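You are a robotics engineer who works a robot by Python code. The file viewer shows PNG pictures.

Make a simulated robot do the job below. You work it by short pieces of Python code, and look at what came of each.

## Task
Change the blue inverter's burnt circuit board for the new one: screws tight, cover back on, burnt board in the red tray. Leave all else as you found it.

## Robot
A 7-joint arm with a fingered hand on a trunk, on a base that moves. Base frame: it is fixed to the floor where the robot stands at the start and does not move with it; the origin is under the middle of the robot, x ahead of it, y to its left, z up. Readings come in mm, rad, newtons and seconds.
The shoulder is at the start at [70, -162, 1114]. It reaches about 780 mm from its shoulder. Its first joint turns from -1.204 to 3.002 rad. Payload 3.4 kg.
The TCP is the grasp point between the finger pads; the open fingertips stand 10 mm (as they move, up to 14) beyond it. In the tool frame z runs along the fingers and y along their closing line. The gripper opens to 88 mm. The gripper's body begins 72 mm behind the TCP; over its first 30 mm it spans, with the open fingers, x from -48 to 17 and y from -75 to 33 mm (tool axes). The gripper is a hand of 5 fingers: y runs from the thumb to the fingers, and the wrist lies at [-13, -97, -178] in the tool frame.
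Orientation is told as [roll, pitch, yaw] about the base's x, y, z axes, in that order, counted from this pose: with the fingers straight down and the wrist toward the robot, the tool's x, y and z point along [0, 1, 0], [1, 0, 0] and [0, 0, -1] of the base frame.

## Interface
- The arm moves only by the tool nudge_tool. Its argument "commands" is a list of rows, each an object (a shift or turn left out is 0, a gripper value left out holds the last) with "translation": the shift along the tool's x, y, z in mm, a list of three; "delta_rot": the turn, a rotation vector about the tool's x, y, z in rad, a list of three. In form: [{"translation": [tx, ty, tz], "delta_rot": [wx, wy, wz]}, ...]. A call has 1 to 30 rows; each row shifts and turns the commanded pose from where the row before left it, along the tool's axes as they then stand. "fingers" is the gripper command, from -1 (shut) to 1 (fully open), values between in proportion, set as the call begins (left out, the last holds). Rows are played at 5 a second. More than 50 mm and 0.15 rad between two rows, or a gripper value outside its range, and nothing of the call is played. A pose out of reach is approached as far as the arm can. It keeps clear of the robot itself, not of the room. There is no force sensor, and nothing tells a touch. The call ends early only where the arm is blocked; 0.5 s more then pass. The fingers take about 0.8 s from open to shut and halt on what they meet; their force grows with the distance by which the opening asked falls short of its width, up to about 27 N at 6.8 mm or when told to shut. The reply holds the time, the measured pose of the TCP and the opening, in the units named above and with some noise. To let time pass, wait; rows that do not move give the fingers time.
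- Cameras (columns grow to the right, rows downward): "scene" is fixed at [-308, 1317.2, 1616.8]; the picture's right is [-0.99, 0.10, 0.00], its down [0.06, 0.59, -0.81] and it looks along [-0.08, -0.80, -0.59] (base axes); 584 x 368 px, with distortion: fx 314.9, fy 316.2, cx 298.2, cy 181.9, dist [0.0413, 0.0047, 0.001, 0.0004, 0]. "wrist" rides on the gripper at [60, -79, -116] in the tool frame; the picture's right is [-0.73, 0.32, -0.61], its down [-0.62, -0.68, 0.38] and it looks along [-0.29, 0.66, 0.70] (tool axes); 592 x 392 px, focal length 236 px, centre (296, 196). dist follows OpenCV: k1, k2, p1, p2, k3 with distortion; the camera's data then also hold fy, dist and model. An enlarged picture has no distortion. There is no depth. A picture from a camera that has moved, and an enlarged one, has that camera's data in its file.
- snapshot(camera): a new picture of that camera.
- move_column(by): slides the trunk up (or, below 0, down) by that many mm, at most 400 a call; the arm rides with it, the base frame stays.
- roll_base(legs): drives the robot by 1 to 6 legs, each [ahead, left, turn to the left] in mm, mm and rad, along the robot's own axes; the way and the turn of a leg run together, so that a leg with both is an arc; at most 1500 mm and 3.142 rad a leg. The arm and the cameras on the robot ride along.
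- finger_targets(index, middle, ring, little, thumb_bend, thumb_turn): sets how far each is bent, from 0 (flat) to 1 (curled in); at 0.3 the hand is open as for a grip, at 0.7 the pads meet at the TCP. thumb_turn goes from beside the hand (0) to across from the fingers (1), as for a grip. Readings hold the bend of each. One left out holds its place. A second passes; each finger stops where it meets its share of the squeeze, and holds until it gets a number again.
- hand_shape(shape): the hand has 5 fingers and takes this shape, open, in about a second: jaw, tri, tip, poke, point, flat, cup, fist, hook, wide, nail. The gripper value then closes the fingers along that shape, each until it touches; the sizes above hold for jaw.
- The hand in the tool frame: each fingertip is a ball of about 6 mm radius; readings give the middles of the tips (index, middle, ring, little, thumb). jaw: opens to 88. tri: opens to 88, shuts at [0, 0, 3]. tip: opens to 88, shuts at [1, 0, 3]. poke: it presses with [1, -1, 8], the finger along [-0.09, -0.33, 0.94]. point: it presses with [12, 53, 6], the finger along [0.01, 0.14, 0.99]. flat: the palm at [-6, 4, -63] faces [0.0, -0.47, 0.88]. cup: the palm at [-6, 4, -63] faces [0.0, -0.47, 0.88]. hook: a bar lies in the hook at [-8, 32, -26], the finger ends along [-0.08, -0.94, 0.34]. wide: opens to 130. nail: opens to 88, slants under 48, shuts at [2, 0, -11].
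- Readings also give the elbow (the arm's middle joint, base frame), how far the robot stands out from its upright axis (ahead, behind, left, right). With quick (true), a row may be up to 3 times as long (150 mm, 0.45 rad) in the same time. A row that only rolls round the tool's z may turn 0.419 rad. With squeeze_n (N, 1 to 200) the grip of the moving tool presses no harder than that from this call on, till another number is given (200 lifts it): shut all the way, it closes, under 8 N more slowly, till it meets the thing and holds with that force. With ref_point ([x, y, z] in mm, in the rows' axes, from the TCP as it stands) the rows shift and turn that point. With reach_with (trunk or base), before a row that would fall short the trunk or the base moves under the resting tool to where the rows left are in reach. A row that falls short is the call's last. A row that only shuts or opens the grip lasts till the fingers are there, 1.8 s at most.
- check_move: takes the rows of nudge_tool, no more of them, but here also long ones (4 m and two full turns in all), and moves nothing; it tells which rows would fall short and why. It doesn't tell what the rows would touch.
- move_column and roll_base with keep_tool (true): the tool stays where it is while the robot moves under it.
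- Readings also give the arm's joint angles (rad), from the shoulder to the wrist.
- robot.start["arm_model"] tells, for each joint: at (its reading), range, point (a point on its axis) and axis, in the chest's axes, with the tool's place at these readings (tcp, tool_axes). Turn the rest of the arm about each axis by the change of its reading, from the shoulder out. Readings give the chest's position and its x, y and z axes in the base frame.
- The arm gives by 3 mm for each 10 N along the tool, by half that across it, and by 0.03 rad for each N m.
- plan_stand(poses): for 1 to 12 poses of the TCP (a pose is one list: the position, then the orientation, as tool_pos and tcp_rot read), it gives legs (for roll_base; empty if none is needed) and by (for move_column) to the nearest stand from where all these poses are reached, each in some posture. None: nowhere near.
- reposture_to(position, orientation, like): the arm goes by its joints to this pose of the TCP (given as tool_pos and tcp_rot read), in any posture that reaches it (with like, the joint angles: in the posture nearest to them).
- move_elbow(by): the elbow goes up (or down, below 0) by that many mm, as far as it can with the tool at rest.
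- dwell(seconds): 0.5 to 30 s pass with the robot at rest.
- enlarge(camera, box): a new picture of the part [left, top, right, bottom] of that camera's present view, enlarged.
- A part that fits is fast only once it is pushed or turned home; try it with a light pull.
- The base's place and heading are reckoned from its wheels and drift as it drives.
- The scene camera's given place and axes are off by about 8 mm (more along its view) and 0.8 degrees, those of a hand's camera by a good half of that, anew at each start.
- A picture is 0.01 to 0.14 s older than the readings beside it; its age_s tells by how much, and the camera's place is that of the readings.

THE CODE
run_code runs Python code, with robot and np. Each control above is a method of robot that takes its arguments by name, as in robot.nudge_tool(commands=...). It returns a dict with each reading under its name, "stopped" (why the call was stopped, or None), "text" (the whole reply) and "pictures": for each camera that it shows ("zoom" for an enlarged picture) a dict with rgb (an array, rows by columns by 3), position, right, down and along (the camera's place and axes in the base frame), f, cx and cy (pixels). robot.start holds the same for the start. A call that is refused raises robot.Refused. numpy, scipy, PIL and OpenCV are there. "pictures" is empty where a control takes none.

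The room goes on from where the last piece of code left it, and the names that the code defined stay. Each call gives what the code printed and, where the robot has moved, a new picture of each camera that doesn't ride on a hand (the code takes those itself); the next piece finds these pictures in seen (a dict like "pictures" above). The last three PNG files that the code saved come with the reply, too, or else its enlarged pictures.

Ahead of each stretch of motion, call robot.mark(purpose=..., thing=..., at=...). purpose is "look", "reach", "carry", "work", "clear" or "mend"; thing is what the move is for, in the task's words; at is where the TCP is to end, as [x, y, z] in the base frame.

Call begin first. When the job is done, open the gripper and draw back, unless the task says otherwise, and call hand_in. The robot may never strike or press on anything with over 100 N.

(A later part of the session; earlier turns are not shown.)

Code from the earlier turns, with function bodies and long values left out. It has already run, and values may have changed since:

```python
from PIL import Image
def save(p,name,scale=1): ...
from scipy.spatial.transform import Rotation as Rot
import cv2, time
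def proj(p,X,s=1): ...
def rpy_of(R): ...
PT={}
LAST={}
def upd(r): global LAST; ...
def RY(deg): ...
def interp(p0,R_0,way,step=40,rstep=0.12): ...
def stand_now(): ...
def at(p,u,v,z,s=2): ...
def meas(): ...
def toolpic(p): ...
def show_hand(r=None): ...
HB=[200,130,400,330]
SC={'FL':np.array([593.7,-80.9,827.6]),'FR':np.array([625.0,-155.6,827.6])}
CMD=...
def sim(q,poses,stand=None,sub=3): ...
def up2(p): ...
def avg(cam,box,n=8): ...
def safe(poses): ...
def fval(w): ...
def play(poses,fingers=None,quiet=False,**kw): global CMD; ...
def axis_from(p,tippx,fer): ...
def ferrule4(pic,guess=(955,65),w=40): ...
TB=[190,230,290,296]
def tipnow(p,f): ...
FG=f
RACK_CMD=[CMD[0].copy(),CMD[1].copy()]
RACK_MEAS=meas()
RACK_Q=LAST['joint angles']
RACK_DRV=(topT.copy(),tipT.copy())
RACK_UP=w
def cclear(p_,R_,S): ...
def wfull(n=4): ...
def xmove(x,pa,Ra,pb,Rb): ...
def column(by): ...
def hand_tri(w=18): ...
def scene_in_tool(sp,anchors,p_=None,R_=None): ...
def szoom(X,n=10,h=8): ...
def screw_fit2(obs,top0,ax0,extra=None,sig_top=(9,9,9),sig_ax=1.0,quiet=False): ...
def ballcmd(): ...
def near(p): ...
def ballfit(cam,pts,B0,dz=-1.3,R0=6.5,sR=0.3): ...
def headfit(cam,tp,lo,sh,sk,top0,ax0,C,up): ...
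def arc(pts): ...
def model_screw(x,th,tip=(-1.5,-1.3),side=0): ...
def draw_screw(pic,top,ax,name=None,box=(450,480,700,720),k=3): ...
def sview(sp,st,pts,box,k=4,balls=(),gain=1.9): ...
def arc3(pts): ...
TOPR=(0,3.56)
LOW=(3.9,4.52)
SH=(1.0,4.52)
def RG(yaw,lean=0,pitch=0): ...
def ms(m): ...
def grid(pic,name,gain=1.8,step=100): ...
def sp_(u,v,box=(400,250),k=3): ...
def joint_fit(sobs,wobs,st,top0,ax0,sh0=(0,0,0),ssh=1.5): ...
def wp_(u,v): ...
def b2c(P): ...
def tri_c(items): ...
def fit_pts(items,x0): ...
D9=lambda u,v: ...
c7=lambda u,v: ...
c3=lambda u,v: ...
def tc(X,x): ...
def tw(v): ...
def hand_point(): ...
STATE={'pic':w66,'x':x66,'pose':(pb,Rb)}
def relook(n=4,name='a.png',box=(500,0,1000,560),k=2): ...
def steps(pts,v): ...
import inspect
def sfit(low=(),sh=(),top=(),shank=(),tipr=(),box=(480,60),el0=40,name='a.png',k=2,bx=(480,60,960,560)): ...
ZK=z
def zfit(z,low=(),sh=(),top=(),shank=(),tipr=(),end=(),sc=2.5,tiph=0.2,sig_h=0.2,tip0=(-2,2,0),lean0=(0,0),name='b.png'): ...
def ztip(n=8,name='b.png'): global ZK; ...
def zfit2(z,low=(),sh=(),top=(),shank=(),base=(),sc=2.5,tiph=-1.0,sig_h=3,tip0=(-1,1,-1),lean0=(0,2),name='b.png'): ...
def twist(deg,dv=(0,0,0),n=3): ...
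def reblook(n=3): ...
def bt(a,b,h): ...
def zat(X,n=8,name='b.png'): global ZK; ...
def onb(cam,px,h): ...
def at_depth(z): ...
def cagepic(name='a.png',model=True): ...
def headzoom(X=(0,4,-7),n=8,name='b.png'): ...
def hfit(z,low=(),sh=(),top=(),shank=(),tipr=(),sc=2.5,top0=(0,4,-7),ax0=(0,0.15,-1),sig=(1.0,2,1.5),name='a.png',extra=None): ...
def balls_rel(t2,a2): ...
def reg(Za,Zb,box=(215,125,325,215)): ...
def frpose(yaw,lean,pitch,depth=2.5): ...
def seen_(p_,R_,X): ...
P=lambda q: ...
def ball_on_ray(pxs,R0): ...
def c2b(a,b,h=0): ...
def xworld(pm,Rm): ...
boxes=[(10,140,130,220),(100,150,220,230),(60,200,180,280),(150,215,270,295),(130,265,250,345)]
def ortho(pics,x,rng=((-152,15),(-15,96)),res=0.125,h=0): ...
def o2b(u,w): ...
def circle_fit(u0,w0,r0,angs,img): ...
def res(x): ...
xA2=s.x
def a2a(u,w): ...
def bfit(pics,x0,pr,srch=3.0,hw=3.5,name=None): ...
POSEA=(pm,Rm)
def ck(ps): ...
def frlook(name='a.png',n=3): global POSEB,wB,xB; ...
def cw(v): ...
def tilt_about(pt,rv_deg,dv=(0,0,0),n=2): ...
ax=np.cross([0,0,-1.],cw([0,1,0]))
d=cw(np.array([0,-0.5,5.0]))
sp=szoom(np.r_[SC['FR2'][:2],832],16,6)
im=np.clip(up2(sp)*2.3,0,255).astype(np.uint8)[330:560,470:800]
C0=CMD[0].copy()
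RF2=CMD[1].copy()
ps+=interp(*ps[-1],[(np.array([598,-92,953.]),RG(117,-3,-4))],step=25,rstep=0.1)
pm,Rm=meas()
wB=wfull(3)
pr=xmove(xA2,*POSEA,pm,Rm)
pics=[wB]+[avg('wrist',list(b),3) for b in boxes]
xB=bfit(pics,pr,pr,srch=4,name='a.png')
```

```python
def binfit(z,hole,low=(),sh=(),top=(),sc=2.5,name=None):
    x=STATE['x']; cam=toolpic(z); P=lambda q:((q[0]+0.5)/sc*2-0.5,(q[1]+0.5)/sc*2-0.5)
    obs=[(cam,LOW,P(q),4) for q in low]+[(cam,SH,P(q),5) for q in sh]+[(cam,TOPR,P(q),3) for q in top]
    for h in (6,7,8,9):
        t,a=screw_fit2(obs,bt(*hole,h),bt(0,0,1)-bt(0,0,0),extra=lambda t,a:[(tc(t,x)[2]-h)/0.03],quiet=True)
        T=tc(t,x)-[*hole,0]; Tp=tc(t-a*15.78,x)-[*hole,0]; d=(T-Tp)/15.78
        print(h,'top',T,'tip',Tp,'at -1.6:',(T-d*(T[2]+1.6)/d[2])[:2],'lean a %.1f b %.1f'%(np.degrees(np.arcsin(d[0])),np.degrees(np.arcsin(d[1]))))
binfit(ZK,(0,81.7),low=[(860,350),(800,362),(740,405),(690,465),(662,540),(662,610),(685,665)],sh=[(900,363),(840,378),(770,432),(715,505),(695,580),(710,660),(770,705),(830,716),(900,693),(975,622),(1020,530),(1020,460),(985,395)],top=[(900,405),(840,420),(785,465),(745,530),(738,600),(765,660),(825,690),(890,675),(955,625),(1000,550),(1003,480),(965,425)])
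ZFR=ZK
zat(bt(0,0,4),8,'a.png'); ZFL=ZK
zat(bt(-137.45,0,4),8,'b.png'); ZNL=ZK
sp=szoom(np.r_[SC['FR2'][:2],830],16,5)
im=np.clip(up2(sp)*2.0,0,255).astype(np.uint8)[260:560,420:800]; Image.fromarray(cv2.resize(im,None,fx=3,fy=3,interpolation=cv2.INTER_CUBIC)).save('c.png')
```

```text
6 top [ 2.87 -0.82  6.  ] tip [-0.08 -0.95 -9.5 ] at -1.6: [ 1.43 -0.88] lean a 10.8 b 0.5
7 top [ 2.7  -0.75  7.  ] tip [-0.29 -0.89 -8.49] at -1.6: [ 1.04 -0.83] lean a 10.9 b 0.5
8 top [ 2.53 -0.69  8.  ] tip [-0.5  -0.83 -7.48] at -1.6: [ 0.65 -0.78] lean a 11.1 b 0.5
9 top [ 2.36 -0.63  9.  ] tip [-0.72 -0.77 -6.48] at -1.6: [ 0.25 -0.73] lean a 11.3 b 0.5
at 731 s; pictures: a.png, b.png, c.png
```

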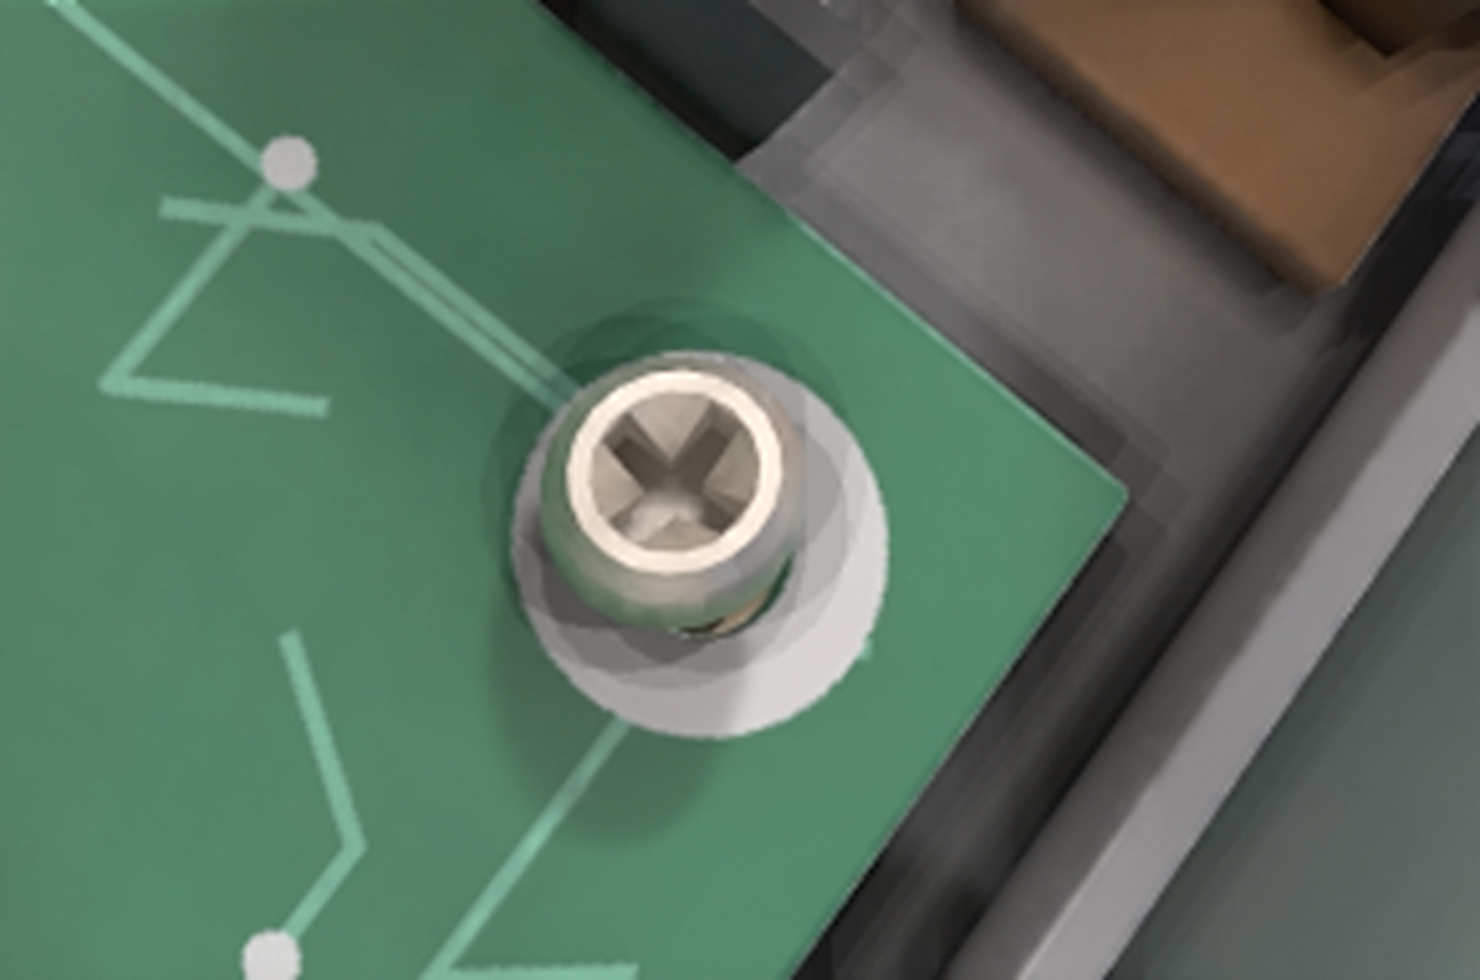

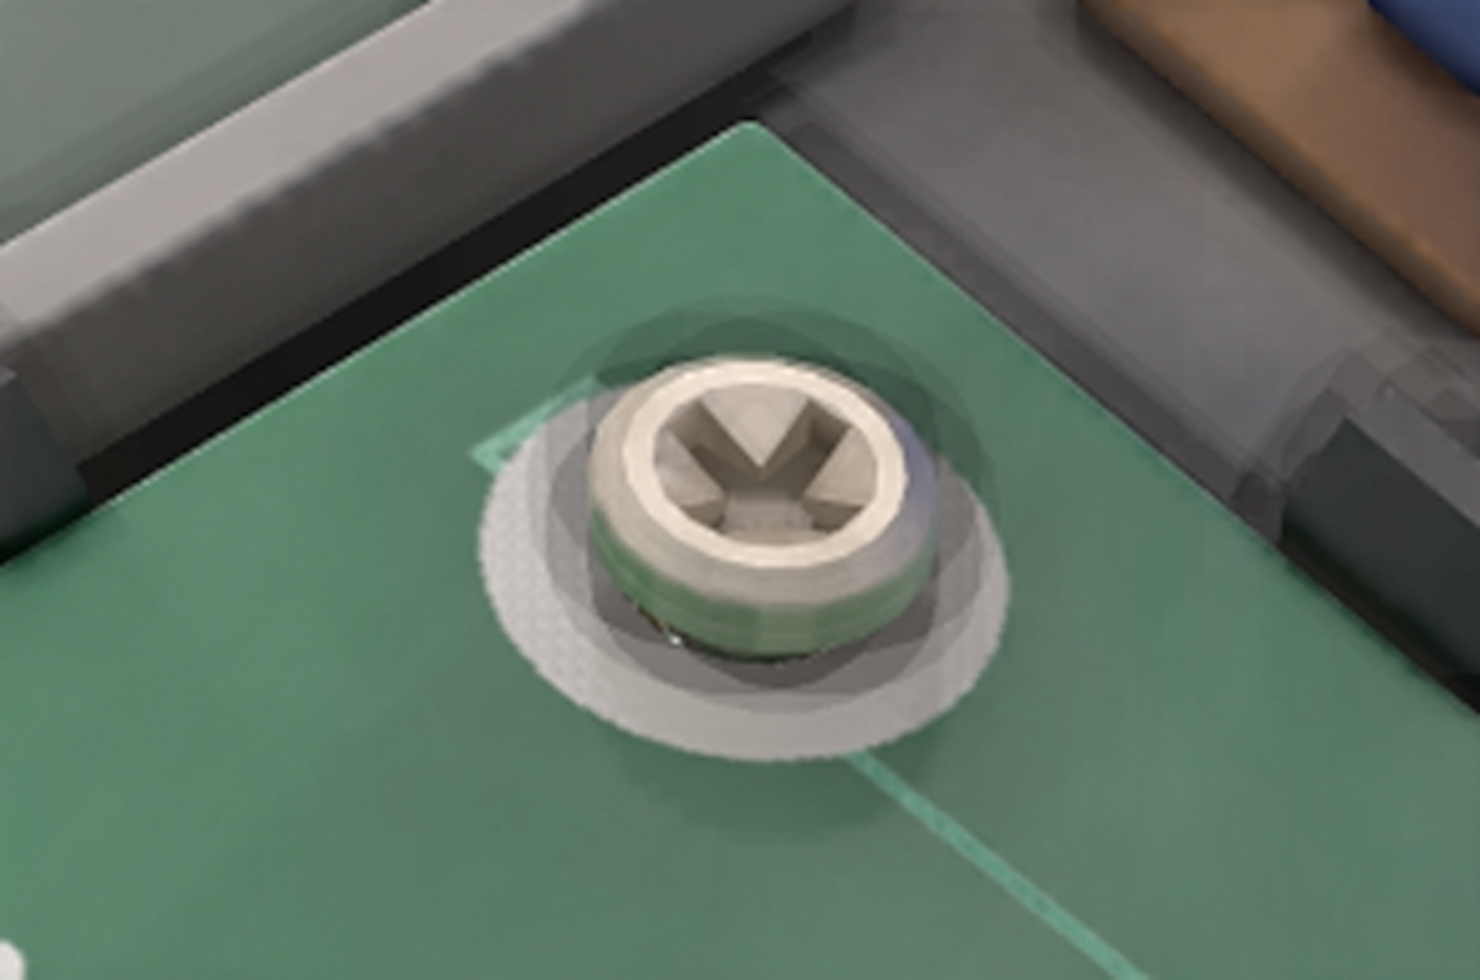

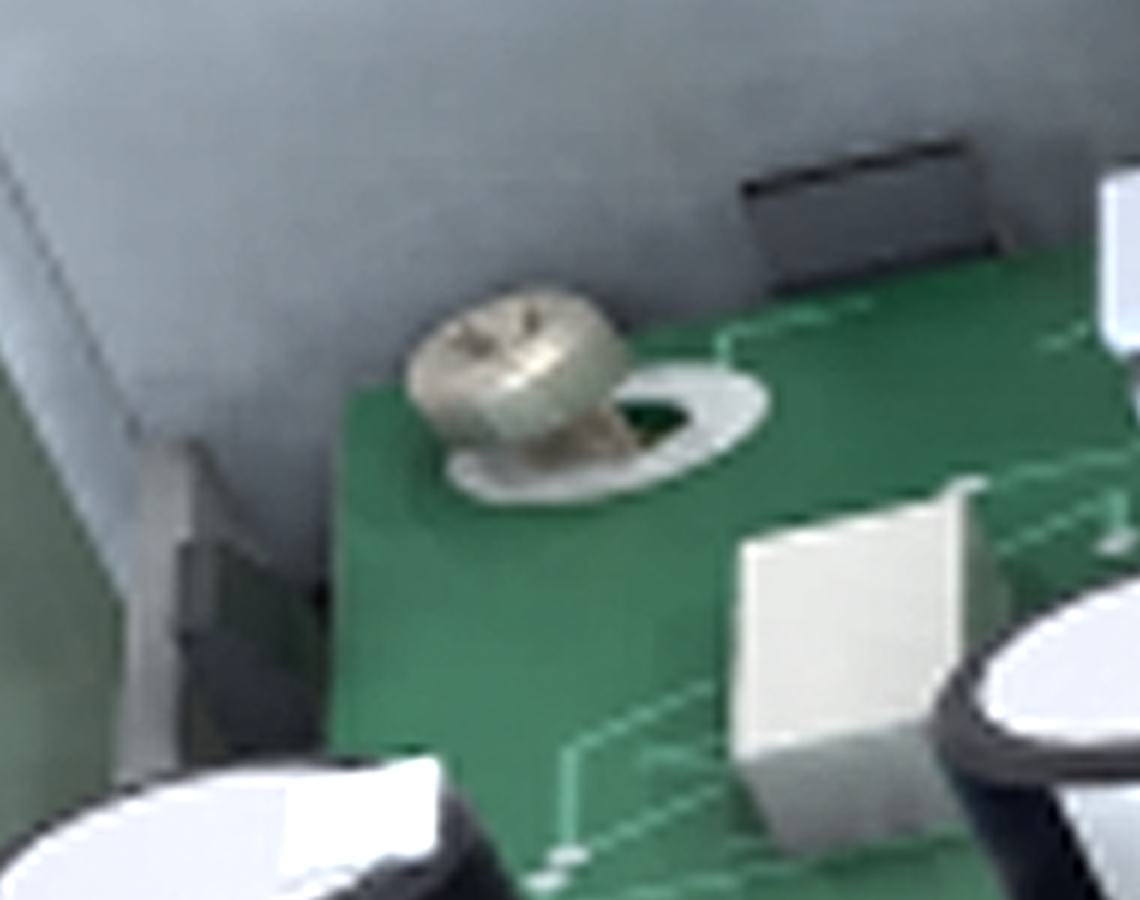

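```python
binfit(ZFL,(0,0),low=[(541,500),(550,555),(590,605),(650,632),(720,622),(775,580),(795,530)],sh=[(545,440),(575,390),(640,358),(700,356),(760,382),(795,440)],top=[(566,470),(580,415),(625,378),(680,368),(735,385),(775,425),(783,480),(760,535),(710,568),(660,574),(605,555),(575,515)])
binfit(ZNL,(-137.45,0),low=[(592,545),(630,605),(700,645),(770,656),(850,642),(915,595),(938,540)],sh=[(588,480),(610,420),(680,368),(850,375),(915,425),(938,490)],top=[(621,455),(645,405),(700,370),(765,360),(835,378),(890,425),(906,480),(885,530),(825,562),(765,567),(690,548),(640,505)])
pm,Rm=meas(); c=cw([0,0,0])+SC['FR2']; stw=scene_in_tool(sp,[(c,(420+607/3,260+433/3))],np.zeros(3),np.eye(3))
for h in (6,7,8): print(h,(proj(stw,c+cw([2.7,-0.75,h]),2)-[420,260])*3)
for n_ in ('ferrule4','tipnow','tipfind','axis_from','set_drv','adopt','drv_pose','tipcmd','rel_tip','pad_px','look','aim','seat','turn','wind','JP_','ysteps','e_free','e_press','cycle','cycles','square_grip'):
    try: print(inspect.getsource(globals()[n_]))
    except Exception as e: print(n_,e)
```

```text
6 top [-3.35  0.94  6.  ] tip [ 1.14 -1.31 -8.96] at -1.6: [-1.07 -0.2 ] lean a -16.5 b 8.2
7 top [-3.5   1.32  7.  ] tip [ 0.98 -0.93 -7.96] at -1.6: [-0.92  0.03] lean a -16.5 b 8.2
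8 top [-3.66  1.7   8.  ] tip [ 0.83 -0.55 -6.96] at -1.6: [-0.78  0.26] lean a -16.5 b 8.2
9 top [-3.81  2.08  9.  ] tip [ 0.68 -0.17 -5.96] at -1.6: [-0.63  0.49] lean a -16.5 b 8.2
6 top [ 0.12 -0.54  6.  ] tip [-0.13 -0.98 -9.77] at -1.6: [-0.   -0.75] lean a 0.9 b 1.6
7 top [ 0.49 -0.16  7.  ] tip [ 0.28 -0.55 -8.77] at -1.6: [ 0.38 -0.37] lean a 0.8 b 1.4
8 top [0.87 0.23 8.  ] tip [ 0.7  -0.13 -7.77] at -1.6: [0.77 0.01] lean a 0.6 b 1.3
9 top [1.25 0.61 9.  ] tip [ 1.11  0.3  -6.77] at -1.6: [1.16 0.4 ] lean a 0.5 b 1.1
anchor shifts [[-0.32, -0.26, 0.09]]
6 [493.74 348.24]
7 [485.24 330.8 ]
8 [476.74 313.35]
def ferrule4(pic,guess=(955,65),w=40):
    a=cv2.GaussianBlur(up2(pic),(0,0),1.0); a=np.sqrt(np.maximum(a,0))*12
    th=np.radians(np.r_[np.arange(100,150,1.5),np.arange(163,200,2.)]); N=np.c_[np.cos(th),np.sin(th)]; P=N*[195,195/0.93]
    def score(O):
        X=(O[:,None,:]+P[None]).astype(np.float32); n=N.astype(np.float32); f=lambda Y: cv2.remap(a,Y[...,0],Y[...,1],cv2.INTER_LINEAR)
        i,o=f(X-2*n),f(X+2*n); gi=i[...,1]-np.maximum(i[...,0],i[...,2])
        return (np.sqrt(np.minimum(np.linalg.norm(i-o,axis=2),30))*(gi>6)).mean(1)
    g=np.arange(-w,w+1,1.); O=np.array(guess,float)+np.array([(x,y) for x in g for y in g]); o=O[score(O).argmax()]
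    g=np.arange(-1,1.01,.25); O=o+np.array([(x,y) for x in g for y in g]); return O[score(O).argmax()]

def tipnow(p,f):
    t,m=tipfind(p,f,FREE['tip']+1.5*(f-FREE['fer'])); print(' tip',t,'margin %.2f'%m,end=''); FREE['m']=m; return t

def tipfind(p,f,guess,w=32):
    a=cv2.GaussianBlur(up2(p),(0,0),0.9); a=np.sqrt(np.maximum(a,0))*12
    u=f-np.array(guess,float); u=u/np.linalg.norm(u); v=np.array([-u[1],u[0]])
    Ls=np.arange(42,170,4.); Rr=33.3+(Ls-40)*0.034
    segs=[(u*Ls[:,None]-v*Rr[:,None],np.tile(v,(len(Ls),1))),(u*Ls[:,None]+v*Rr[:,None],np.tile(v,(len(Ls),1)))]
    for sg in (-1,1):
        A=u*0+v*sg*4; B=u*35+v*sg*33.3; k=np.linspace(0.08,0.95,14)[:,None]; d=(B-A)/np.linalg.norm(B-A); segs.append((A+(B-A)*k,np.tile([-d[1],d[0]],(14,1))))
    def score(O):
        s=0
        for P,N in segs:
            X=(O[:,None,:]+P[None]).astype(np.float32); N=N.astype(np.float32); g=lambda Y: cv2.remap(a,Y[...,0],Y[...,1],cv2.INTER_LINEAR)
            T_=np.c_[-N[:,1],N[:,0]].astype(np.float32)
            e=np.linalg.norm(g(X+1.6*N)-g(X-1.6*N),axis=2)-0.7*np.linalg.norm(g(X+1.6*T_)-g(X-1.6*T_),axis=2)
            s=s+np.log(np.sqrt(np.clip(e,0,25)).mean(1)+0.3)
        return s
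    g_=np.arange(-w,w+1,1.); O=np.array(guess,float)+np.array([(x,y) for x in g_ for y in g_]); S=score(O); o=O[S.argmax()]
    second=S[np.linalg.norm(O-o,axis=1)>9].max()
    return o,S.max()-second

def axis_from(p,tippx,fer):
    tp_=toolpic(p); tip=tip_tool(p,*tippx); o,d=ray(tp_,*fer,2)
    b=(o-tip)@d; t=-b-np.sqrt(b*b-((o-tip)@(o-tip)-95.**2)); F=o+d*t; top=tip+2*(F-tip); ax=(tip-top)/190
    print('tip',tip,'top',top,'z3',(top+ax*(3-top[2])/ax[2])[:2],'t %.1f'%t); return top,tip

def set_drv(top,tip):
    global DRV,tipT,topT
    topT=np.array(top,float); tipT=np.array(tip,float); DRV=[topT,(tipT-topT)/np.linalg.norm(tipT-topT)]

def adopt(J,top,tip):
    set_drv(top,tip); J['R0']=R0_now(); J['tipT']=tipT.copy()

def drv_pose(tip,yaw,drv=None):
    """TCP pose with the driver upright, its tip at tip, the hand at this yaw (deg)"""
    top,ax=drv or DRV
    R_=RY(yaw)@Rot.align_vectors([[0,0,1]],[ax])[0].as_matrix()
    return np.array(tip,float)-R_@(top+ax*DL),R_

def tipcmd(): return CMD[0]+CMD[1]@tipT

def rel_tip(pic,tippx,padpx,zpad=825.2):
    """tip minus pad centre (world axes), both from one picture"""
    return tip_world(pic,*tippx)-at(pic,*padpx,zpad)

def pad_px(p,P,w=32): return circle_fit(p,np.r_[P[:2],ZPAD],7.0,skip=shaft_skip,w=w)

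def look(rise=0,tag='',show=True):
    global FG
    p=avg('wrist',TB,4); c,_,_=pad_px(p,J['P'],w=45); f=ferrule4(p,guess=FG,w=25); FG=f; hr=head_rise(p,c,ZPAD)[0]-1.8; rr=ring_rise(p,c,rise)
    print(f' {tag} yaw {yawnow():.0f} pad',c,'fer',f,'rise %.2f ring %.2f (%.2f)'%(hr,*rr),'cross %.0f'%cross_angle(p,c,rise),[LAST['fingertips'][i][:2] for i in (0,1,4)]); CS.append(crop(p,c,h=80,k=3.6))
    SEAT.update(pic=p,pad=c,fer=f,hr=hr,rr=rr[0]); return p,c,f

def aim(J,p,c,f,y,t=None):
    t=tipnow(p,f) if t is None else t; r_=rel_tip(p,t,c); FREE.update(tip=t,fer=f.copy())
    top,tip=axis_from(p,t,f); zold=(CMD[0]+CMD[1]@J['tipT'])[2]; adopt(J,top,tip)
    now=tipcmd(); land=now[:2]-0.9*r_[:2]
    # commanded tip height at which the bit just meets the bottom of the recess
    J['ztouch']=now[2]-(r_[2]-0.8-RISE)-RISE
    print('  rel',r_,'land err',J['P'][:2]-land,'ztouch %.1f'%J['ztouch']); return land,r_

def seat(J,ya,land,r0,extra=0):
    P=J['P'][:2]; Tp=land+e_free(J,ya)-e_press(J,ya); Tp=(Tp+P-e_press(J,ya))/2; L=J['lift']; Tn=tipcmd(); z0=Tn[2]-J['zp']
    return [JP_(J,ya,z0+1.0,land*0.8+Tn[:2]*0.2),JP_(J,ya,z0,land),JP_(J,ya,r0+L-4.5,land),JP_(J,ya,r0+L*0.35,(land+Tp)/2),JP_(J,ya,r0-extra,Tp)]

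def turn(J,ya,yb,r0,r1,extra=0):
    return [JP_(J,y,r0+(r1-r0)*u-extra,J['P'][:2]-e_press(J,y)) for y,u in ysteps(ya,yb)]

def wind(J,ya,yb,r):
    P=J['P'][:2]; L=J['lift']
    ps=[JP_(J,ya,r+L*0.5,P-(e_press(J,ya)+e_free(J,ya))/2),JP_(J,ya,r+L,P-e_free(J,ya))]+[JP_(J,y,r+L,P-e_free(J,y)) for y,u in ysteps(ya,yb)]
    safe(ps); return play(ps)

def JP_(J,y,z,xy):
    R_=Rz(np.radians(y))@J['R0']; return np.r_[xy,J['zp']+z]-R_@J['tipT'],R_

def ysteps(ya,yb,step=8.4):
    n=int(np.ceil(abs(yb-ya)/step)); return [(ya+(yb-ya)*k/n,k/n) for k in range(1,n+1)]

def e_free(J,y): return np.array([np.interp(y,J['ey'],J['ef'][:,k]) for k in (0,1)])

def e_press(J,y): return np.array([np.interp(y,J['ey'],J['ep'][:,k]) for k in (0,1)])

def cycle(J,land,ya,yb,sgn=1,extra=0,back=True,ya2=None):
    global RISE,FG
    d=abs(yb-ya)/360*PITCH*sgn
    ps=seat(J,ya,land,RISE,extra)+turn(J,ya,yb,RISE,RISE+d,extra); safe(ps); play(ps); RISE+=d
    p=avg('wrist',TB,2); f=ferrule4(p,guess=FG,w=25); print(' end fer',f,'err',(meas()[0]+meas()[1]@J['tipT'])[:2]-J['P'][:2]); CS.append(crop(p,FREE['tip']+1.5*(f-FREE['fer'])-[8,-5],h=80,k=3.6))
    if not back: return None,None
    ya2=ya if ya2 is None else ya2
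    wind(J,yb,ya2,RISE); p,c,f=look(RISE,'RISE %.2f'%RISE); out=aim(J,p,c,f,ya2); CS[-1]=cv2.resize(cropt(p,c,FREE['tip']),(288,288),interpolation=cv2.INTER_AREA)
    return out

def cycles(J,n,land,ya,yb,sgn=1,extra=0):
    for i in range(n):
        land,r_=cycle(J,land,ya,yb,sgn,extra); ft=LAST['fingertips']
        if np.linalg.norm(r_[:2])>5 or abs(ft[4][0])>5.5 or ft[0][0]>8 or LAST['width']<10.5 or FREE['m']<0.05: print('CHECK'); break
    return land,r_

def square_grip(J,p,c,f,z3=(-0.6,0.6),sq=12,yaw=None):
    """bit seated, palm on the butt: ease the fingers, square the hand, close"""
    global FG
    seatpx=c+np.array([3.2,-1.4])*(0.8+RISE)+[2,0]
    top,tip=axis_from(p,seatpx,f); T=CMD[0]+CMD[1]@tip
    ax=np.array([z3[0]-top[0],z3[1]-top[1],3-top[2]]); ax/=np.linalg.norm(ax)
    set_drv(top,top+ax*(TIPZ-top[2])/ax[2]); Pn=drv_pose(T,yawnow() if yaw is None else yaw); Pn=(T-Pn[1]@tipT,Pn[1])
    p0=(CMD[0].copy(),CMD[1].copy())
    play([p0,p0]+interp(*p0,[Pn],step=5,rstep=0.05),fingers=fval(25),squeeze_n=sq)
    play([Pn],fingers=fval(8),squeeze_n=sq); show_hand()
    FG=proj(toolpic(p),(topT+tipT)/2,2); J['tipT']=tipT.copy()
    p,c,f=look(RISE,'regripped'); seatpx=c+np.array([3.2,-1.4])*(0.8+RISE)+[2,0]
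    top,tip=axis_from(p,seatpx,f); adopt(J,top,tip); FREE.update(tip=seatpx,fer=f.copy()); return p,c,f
at 731 s; pictures: none, as the robot has not moved
```

```python
import linecache,re,ast
keys=sorted([k for k in linecache.cache if re.fullmatch(r'code\d+',k)],key=lambda k:int(k[4:])); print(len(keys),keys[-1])
defs={}
for k in keys:
    src=''.join(linecache.getlines(k))
    try: tr=ast.parse(src)
    except Exception: continue
    for nd in tr.body:
        if isinstance(nd,ast.FunctionDef): defs.setdefault(nd.name,[]).append((int(k[4:]),ast.get_source_segment(src,nd)))
import types
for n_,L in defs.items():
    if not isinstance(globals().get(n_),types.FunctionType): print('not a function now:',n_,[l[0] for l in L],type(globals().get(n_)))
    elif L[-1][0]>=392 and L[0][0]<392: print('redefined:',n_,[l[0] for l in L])
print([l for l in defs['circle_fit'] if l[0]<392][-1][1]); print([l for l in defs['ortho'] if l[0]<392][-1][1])
```

```text
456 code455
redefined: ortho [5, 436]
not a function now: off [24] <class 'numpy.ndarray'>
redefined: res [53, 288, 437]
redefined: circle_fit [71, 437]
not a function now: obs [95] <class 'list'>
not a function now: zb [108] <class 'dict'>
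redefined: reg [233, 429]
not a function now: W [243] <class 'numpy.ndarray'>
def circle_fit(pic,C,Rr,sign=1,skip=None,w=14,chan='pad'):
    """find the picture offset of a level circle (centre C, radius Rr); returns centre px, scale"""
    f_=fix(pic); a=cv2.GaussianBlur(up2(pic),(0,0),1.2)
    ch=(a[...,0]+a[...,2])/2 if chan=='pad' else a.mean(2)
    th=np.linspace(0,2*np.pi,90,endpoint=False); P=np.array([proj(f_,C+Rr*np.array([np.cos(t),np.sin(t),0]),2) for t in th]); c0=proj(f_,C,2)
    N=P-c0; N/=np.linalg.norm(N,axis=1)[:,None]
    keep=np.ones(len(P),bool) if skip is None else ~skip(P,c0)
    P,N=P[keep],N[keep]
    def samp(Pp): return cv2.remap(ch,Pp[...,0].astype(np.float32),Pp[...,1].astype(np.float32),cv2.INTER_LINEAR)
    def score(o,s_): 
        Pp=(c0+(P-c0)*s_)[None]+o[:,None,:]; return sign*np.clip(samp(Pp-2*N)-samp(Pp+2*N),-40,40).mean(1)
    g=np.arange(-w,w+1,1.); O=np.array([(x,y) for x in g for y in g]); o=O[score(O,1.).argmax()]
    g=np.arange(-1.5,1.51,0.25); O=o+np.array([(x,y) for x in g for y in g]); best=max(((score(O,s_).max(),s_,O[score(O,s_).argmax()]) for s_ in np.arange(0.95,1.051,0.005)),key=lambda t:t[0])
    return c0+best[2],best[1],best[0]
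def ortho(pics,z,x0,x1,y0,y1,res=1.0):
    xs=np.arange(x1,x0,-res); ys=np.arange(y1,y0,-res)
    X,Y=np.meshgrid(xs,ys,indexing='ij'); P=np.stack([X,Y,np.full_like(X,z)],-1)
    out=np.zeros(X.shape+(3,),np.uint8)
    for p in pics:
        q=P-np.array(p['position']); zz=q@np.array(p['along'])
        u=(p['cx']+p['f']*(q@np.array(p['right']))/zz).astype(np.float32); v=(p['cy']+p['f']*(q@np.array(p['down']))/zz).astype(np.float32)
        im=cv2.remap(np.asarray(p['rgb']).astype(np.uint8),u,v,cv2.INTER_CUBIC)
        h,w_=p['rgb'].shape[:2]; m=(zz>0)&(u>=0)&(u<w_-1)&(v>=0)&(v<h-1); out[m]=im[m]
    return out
at 731 s; pictures: none, as the robot has not moved
```

```python
exec(defs['ortho'][-1][1].replace('def ortho(','def bortho('))
exec(defs['bfit'][-1][1].replace('O=ortho(','O=bortho('))
exec([l for l in defs['circle_fit'] if l[0]<392][-1][1]); exec([l for l in defs['ortho'] if l[0]<392][-1][1])
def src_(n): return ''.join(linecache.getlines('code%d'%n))
hits=[int(k[4:]) for k in keys if re.search(r"mark\(",src_(int(k[4:]))) and re.search('driver|screw',src_(int(k[4:])))]
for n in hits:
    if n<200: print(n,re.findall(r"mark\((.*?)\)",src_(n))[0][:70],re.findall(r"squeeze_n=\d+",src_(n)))
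```

```text
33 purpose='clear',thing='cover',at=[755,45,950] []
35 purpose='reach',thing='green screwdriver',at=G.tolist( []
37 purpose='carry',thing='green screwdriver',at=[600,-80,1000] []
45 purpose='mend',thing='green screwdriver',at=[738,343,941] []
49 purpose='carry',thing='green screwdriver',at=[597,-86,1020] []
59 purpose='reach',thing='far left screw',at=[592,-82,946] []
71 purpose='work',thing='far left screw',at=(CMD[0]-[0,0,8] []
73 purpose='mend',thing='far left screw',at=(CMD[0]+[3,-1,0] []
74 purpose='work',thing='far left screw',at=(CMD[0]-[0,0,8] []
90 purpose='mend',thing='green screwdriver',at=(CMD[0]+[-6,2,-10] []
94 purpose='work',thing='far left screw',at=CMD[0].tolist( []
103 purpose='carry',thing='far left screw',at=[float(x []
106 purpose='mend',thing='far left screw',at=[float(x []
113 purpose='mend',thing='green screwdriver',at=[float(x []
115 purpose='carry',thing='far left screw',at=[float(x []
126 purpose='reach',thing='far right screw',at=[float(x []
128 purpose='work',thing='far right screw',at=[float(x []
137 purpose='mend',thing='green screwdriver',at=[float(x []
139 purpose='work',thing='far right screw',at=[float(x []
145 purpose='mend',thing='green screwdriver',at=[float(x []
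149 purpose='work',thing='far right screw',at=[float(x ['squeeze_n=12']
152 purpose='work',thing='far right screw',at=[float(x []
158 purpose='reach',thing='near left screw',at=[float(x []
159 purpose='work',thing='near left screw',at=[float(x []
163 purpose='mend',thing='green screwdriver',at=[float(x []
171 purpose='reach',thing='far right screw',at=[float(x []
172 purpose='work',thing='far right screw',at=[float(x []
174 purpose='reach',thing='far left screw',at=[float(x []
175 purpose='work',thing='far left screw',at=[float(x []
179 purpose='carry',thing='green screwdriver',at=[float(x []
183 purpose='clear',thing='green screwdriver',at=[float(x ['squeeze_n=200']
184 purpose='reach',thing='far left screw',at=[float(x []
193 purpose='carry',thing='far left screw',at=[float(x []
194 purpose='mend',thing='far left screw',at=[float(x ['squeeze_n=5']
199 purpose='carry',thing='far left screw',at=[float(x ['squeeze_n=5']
at 731 s; pictures: none, as the robot has not moved
```

```python
robot.mark(purpose='reach',thing='green screwdriver',at=[float(x) for x in RACK_CMD[0]])
def plan_to_rack():
    return interp(*CMD,[(np.array([612,-20,1005.]),RY(104)),(np.array([680,170,1035.]),RY(86)),(np.array([722,300,1035.]),RY(70)),(RACK_CMD[0]+[0,0,95],RACK_CMD[1],22)],step=45,rstep=0.13)
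ps=plan_to_rack(); allp=ps+interp(*ps[-1],[tuple(RACK_CMD)],step=30)
Q,E=sim(LAST['joint angles'],allp,(*stand_now()[:3],1300)); print(len(ps),'maxE %.1f'%E.max(),'maxdq %.2f'%abs(np.diff(Q,axis=0)).max(),Q[len(ps)-1],Q[-1],RACK_Q); print(ck(allp))
```

```text
13 maxE 0.4 maxdq 0.59 [ 1.02  0.64 -0.65  0.98 -2.14  1.18  2.84] [ 0.94  0.53 -0.65  0.72 -2.12  0.94  2.66] [1.271, 0.667, -1.754, 0.775, -1.306, 0.564, 2.754]
every row is in reach
at 731 s; pictures: scene
```

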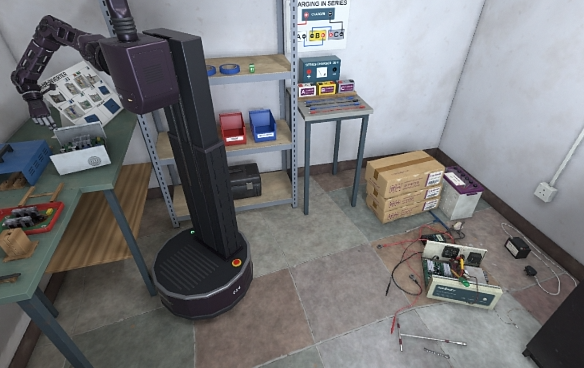

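```python
column(28); r=upd(robot.hand_shape(shape='jaw'))
ps=plan_to_rack(); safe(ps); play(ps,fingers=fval(56),squeeze_n=200); show_hand()
w=wfull(4); Image.fromarray(np.clip(np.hstack([up2(RACK_UP)[150:784,250:950],up2(w)[150:784,250:950]])*1.5,0,255).astype(np.uint8)).save('a.png'); print(RACK_UP['position'],w['position'],RACK_UP['f'],w['f'])
```

```text
col t 731.7 [599.8 -93.1 977.2] err [ 1.8 -1.1 -3.8] [0.11, 1.772, -1.026, 1.351, -0.394, 1.073, 0.935] 1300.1 None
t 735.8 pos [728.6, 342.5, 1027.3] err [-3.5   1.84  0.02] [ 0.1  -0.21  0.81] w 54.9 q [1.023, 0.67, -0.716, 1.028, -2.094, 1.154, 2.868] h 1302.8
 bend [0.44, 0.45, 0.45, 0.44, 0.45, 0.99] tips [[4.3, 33.9, 3.0], [-8.6, 34.4, 2.6], [-22.8, 34.0, -0.5], [-35.0, 35.3, -11.4], [0.1, -34.8, 2.5]] w 54.9
[ 638.9  301.2 1140.1] [ 639.   303.3 1143.7] 236.0 236.0
at 736 s; pictures: scene, a.png
```

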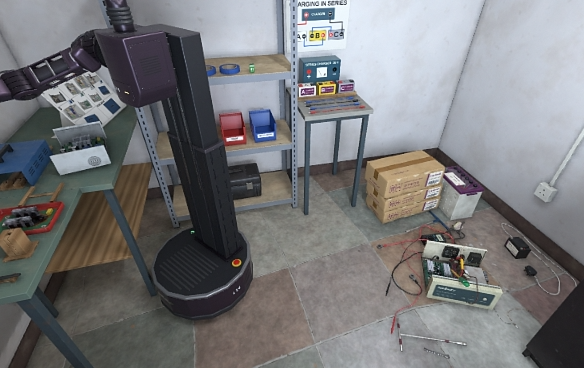

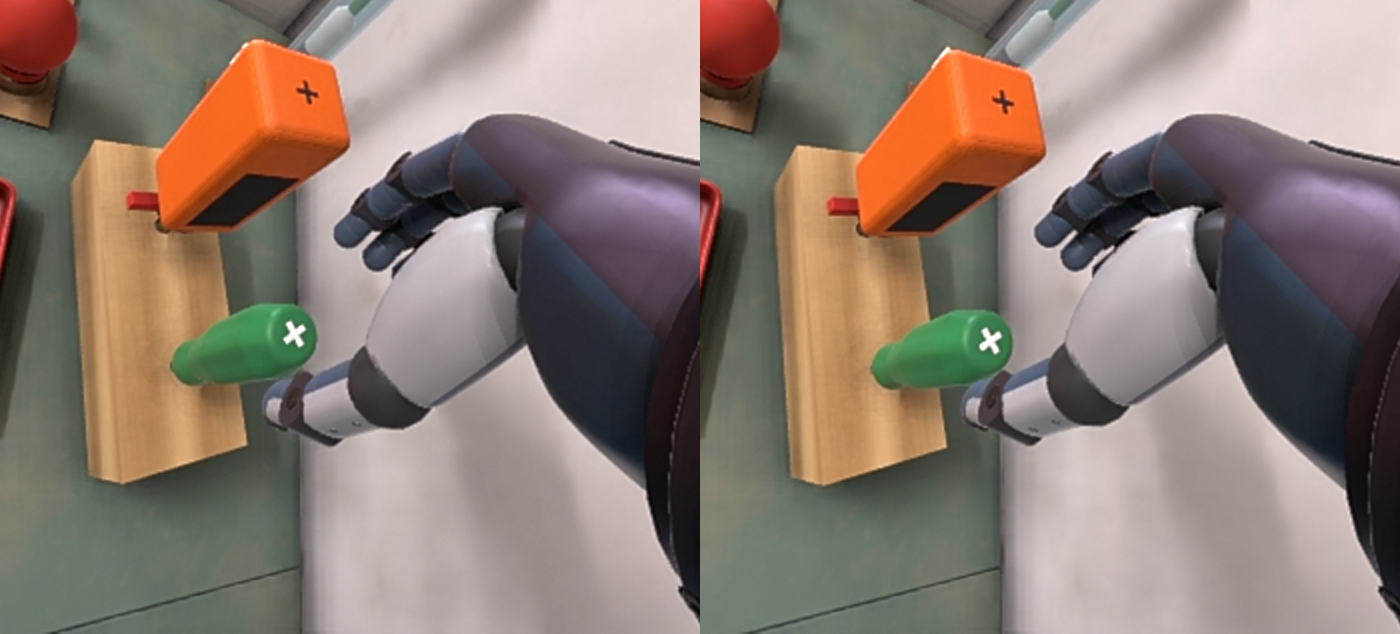

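```python
z=avg('wrist',[240,226,300,266],4); grid(z,'a.png',1.5)
a_=up2(z); m=(a_.min(2)>0.75*a_.min(2).max()); m[:250]=0; m[550:]=0; m[:,:400]=0; m[:,800:]=0; ys,xs=np.nonzero(m); cpx=(xs.mean(),ys.mean()); print(cpx,len(xs))
RK=PT['rk_g']
for zt in (995,997,999,1001):
    gt=at(z,*cpx,zt); print(gt)
print('top at release',RACK_MEAS[0]+RACK_MEAS[1]@RACK_DRV[0],'tip',RACK_MEAS[0]+RACK_MEAS[1]@RACK_DRV[1])
print('old view',at(RACK_UP,250+294,150+334,997))
```

```text
(np.float64(592.3523235697668), np.float64(378.37397840482015)) 16763
[732.21 337.96 995.  ]
[731.   337.42 997.  ]
[729.8  336.88 999.  ]
[ 728.59  336.34 1001.  ]
top at release [731.51 341.82 999.5 ] tip [733.62 344.02 809.52]
old view [731.49 338.13 997.  ]
at 736 s; pictures: a.png
```

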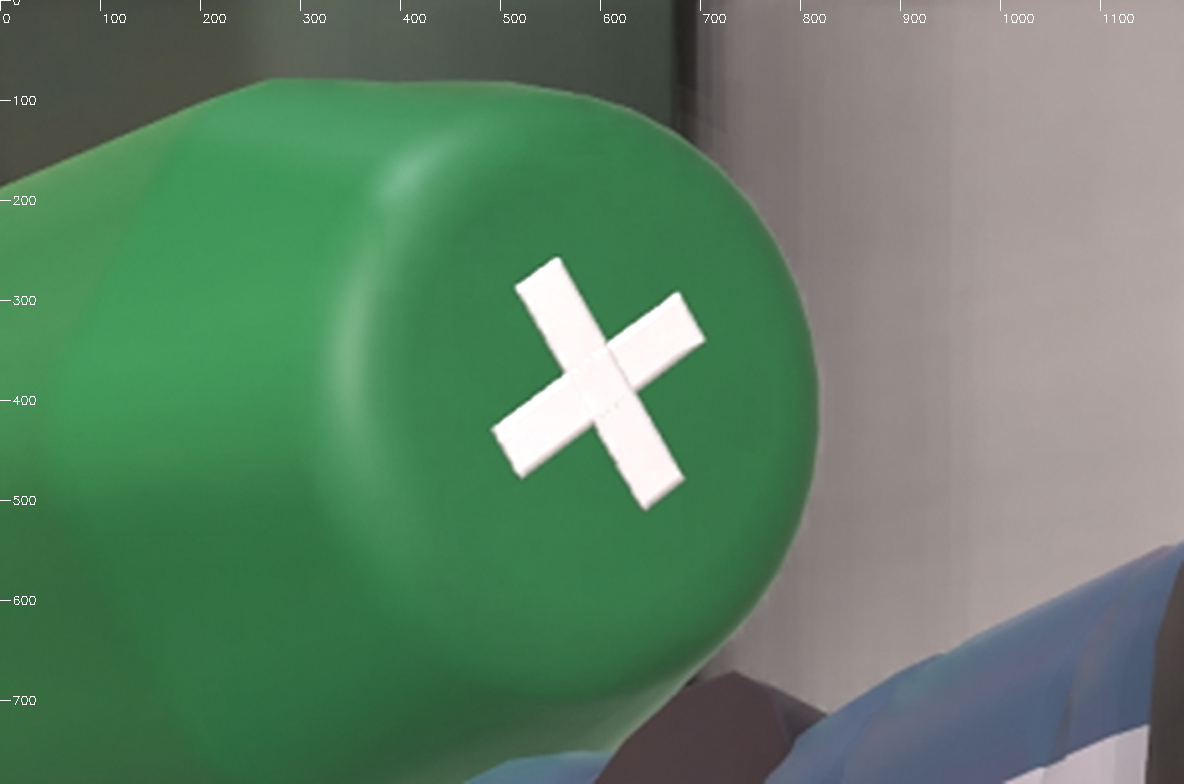

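```python
gt=np.array([731.2,337.8,997.]); gax=(RK-gt)/np.linalg.norm(RK-gt)
topW=np.array([-5.5,-3.0,-71.]); axT_=np.array([-0.6,0.6,3])-topW; axT_/=np.linalg.norm(axT_)
R_=RY(66)@Rot.align_vectors([[0,0,1]],[axT_])[0].as_matrix(); R_=Rot.align_vectors([gax],[[0,0,-1]])[0].as_matrix()@R_
pG=gt-R_@topW; print(pG,np.degrees(rpy_of(R_)),RACK_MEAS[0])
err=np.array([-3.0,0.5,-1.0])
ps=[(pG-err-gax*z_,R_) for z_ in (85,66,47,30,18,10)]; safe(ps); play(ps)
e_=meas()[0]-CMD[0]; err=np.array([0.5*err[0]+0.5*e_[0],0.5*err[1]+0.5*e_[1],0.3*err[2]+0.7*e_[2]])
play([(pG-err-gax*z_,R_) for z_ in (5,1.5,-0.5)])
pH=avg('wrist',HB,3); save(pH,'a.png',2); print(meas()[0]-pG)
```

```text
[732.29 339.31 925.75] [-4.74  0.95 65.88] [729.3 342.2 928.4]
t 738.0 pos [731.4, 339.2, 935.1] err [-3.61  0.62 -1.64] [ 0.04 -0.41  0.59] w 54.9 q [0.883, 0.607, -0.709, 0.876, -2.101, 0.885, 2.74] h 1301.3
t 738.9 pos [732.5, 339.0, 927.3] err [-3.11  0.24  0.6 ] [ 0.06 -0.36  0.59] w 54.9 q [0.887, 0.588, -0.705, 0.827, -2.089, 0.862, 2.704] h 1301.4
[ 0.21 -0.31  1.55]
at 739 s; pictures: scene, a.png
```

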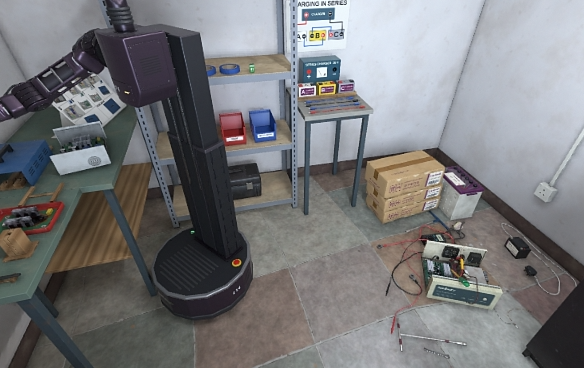

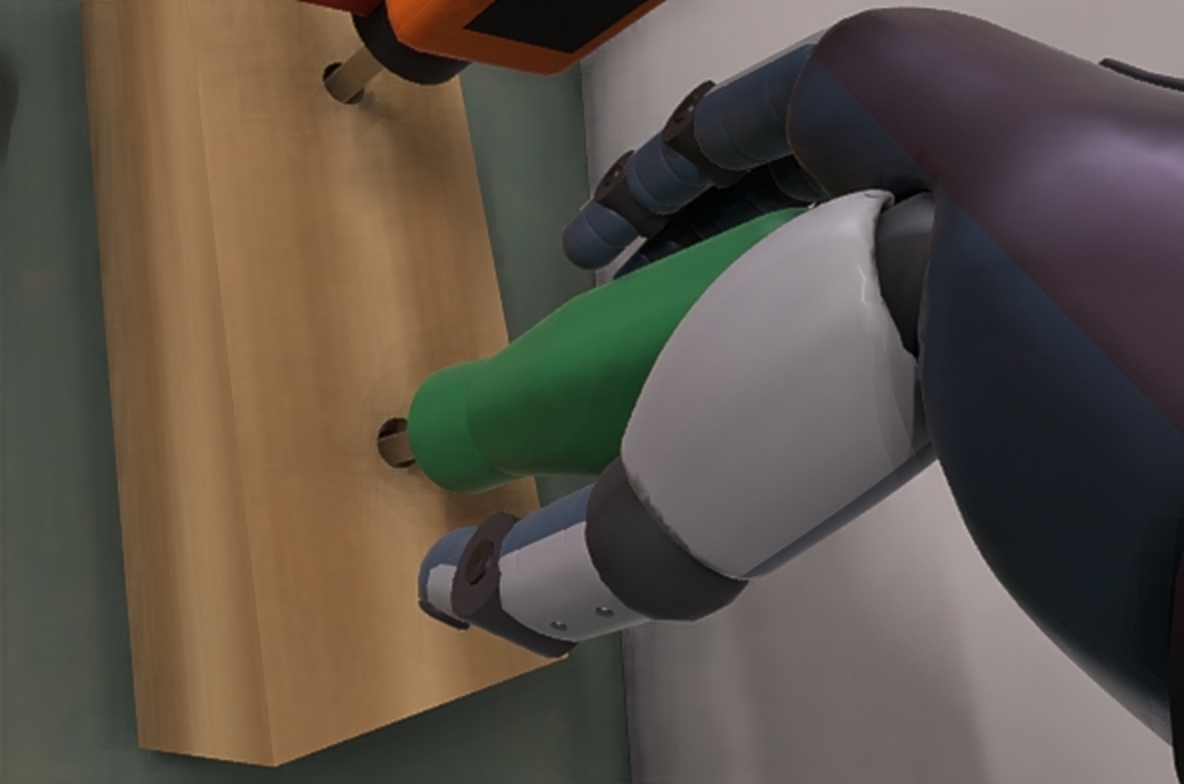

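```python
p0=(CMD[0].copy(),CMD[1].copy())
play([p0],fingers=fval(8),squeeze_n=12); show_hand()
robot.mark(purpose='carry',thing='green screwdriver',at=[590,-84,962])
ps=[(p0[0]-gax*z_,p0[1]) for z_ in (6,18,34,52,68,82)]; safe(ps); play(ps); show_hand()
p=avg('wrist',TB,4); f=ferrule4(p,guess=FG,w=45); t=tipnow(p,f); top,tip=axis_from(p,t,f); print(f)
im=np.ascontiguousarray(np.clip(up2(p)*1.6,0,255).astype(np.uint8)); cv2.circle(im,tuple(int(x) for x in t),4,(255,0,0),1); cv2.circle(im,tuple(int(x) for x in f),4,(255,0,0),1); Image.fromarray(im).save('a.png')
```

```text
t 740.4 pos [732.2, 338.5, 927.1] err [-3.41 -0.26  0.4 ] [-0.07 -0.24  0.53] w 16.1 q [0.887, 0.588, -0.707, 0.826, -2.089, 0.864, 2.704] h 1301.3
 bend [0.64, 0.64, 0.69, 0.68, 0.61, 1.0] tips [[5.4, 12.1, 2.7], [-8.8, 13.6, 3.6], [-23.5, 7.2, -0.2], [-35.9, 9.9, -10.0], [1.4, -16.0, 2.5]] w 16.1
t 742.2 pos [729.1, 337.4, 1009.4] err [-4.2   0.48  0.75] [ 0.01 -0.34  0.53] w 14.7 q [0.941, 0.7, -0.698, 1.096, -2.122, 1.063, 2.883] h 1301.3
 bend [0.64, 0.64, 0.69, 0.68, 0.61, 1.0] tips [[5.4, 12.1, 2.7], [-9.2, 12.7, 3.0], [-23.5, 7.2, -0.2], [-35.9, 9.9, -10.0], [-0.3, -16.6, 1.6]] w 14.7
 tip [368.64 278.53] margin 0.28tip [  7.77   6.36 118.5 ] top [ -5.85  -6.22 -70.59] z3 [-0.55 -1.32] t 178.8
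[971.42 107.14]
at 742 s; pictures: scene, a.png
```

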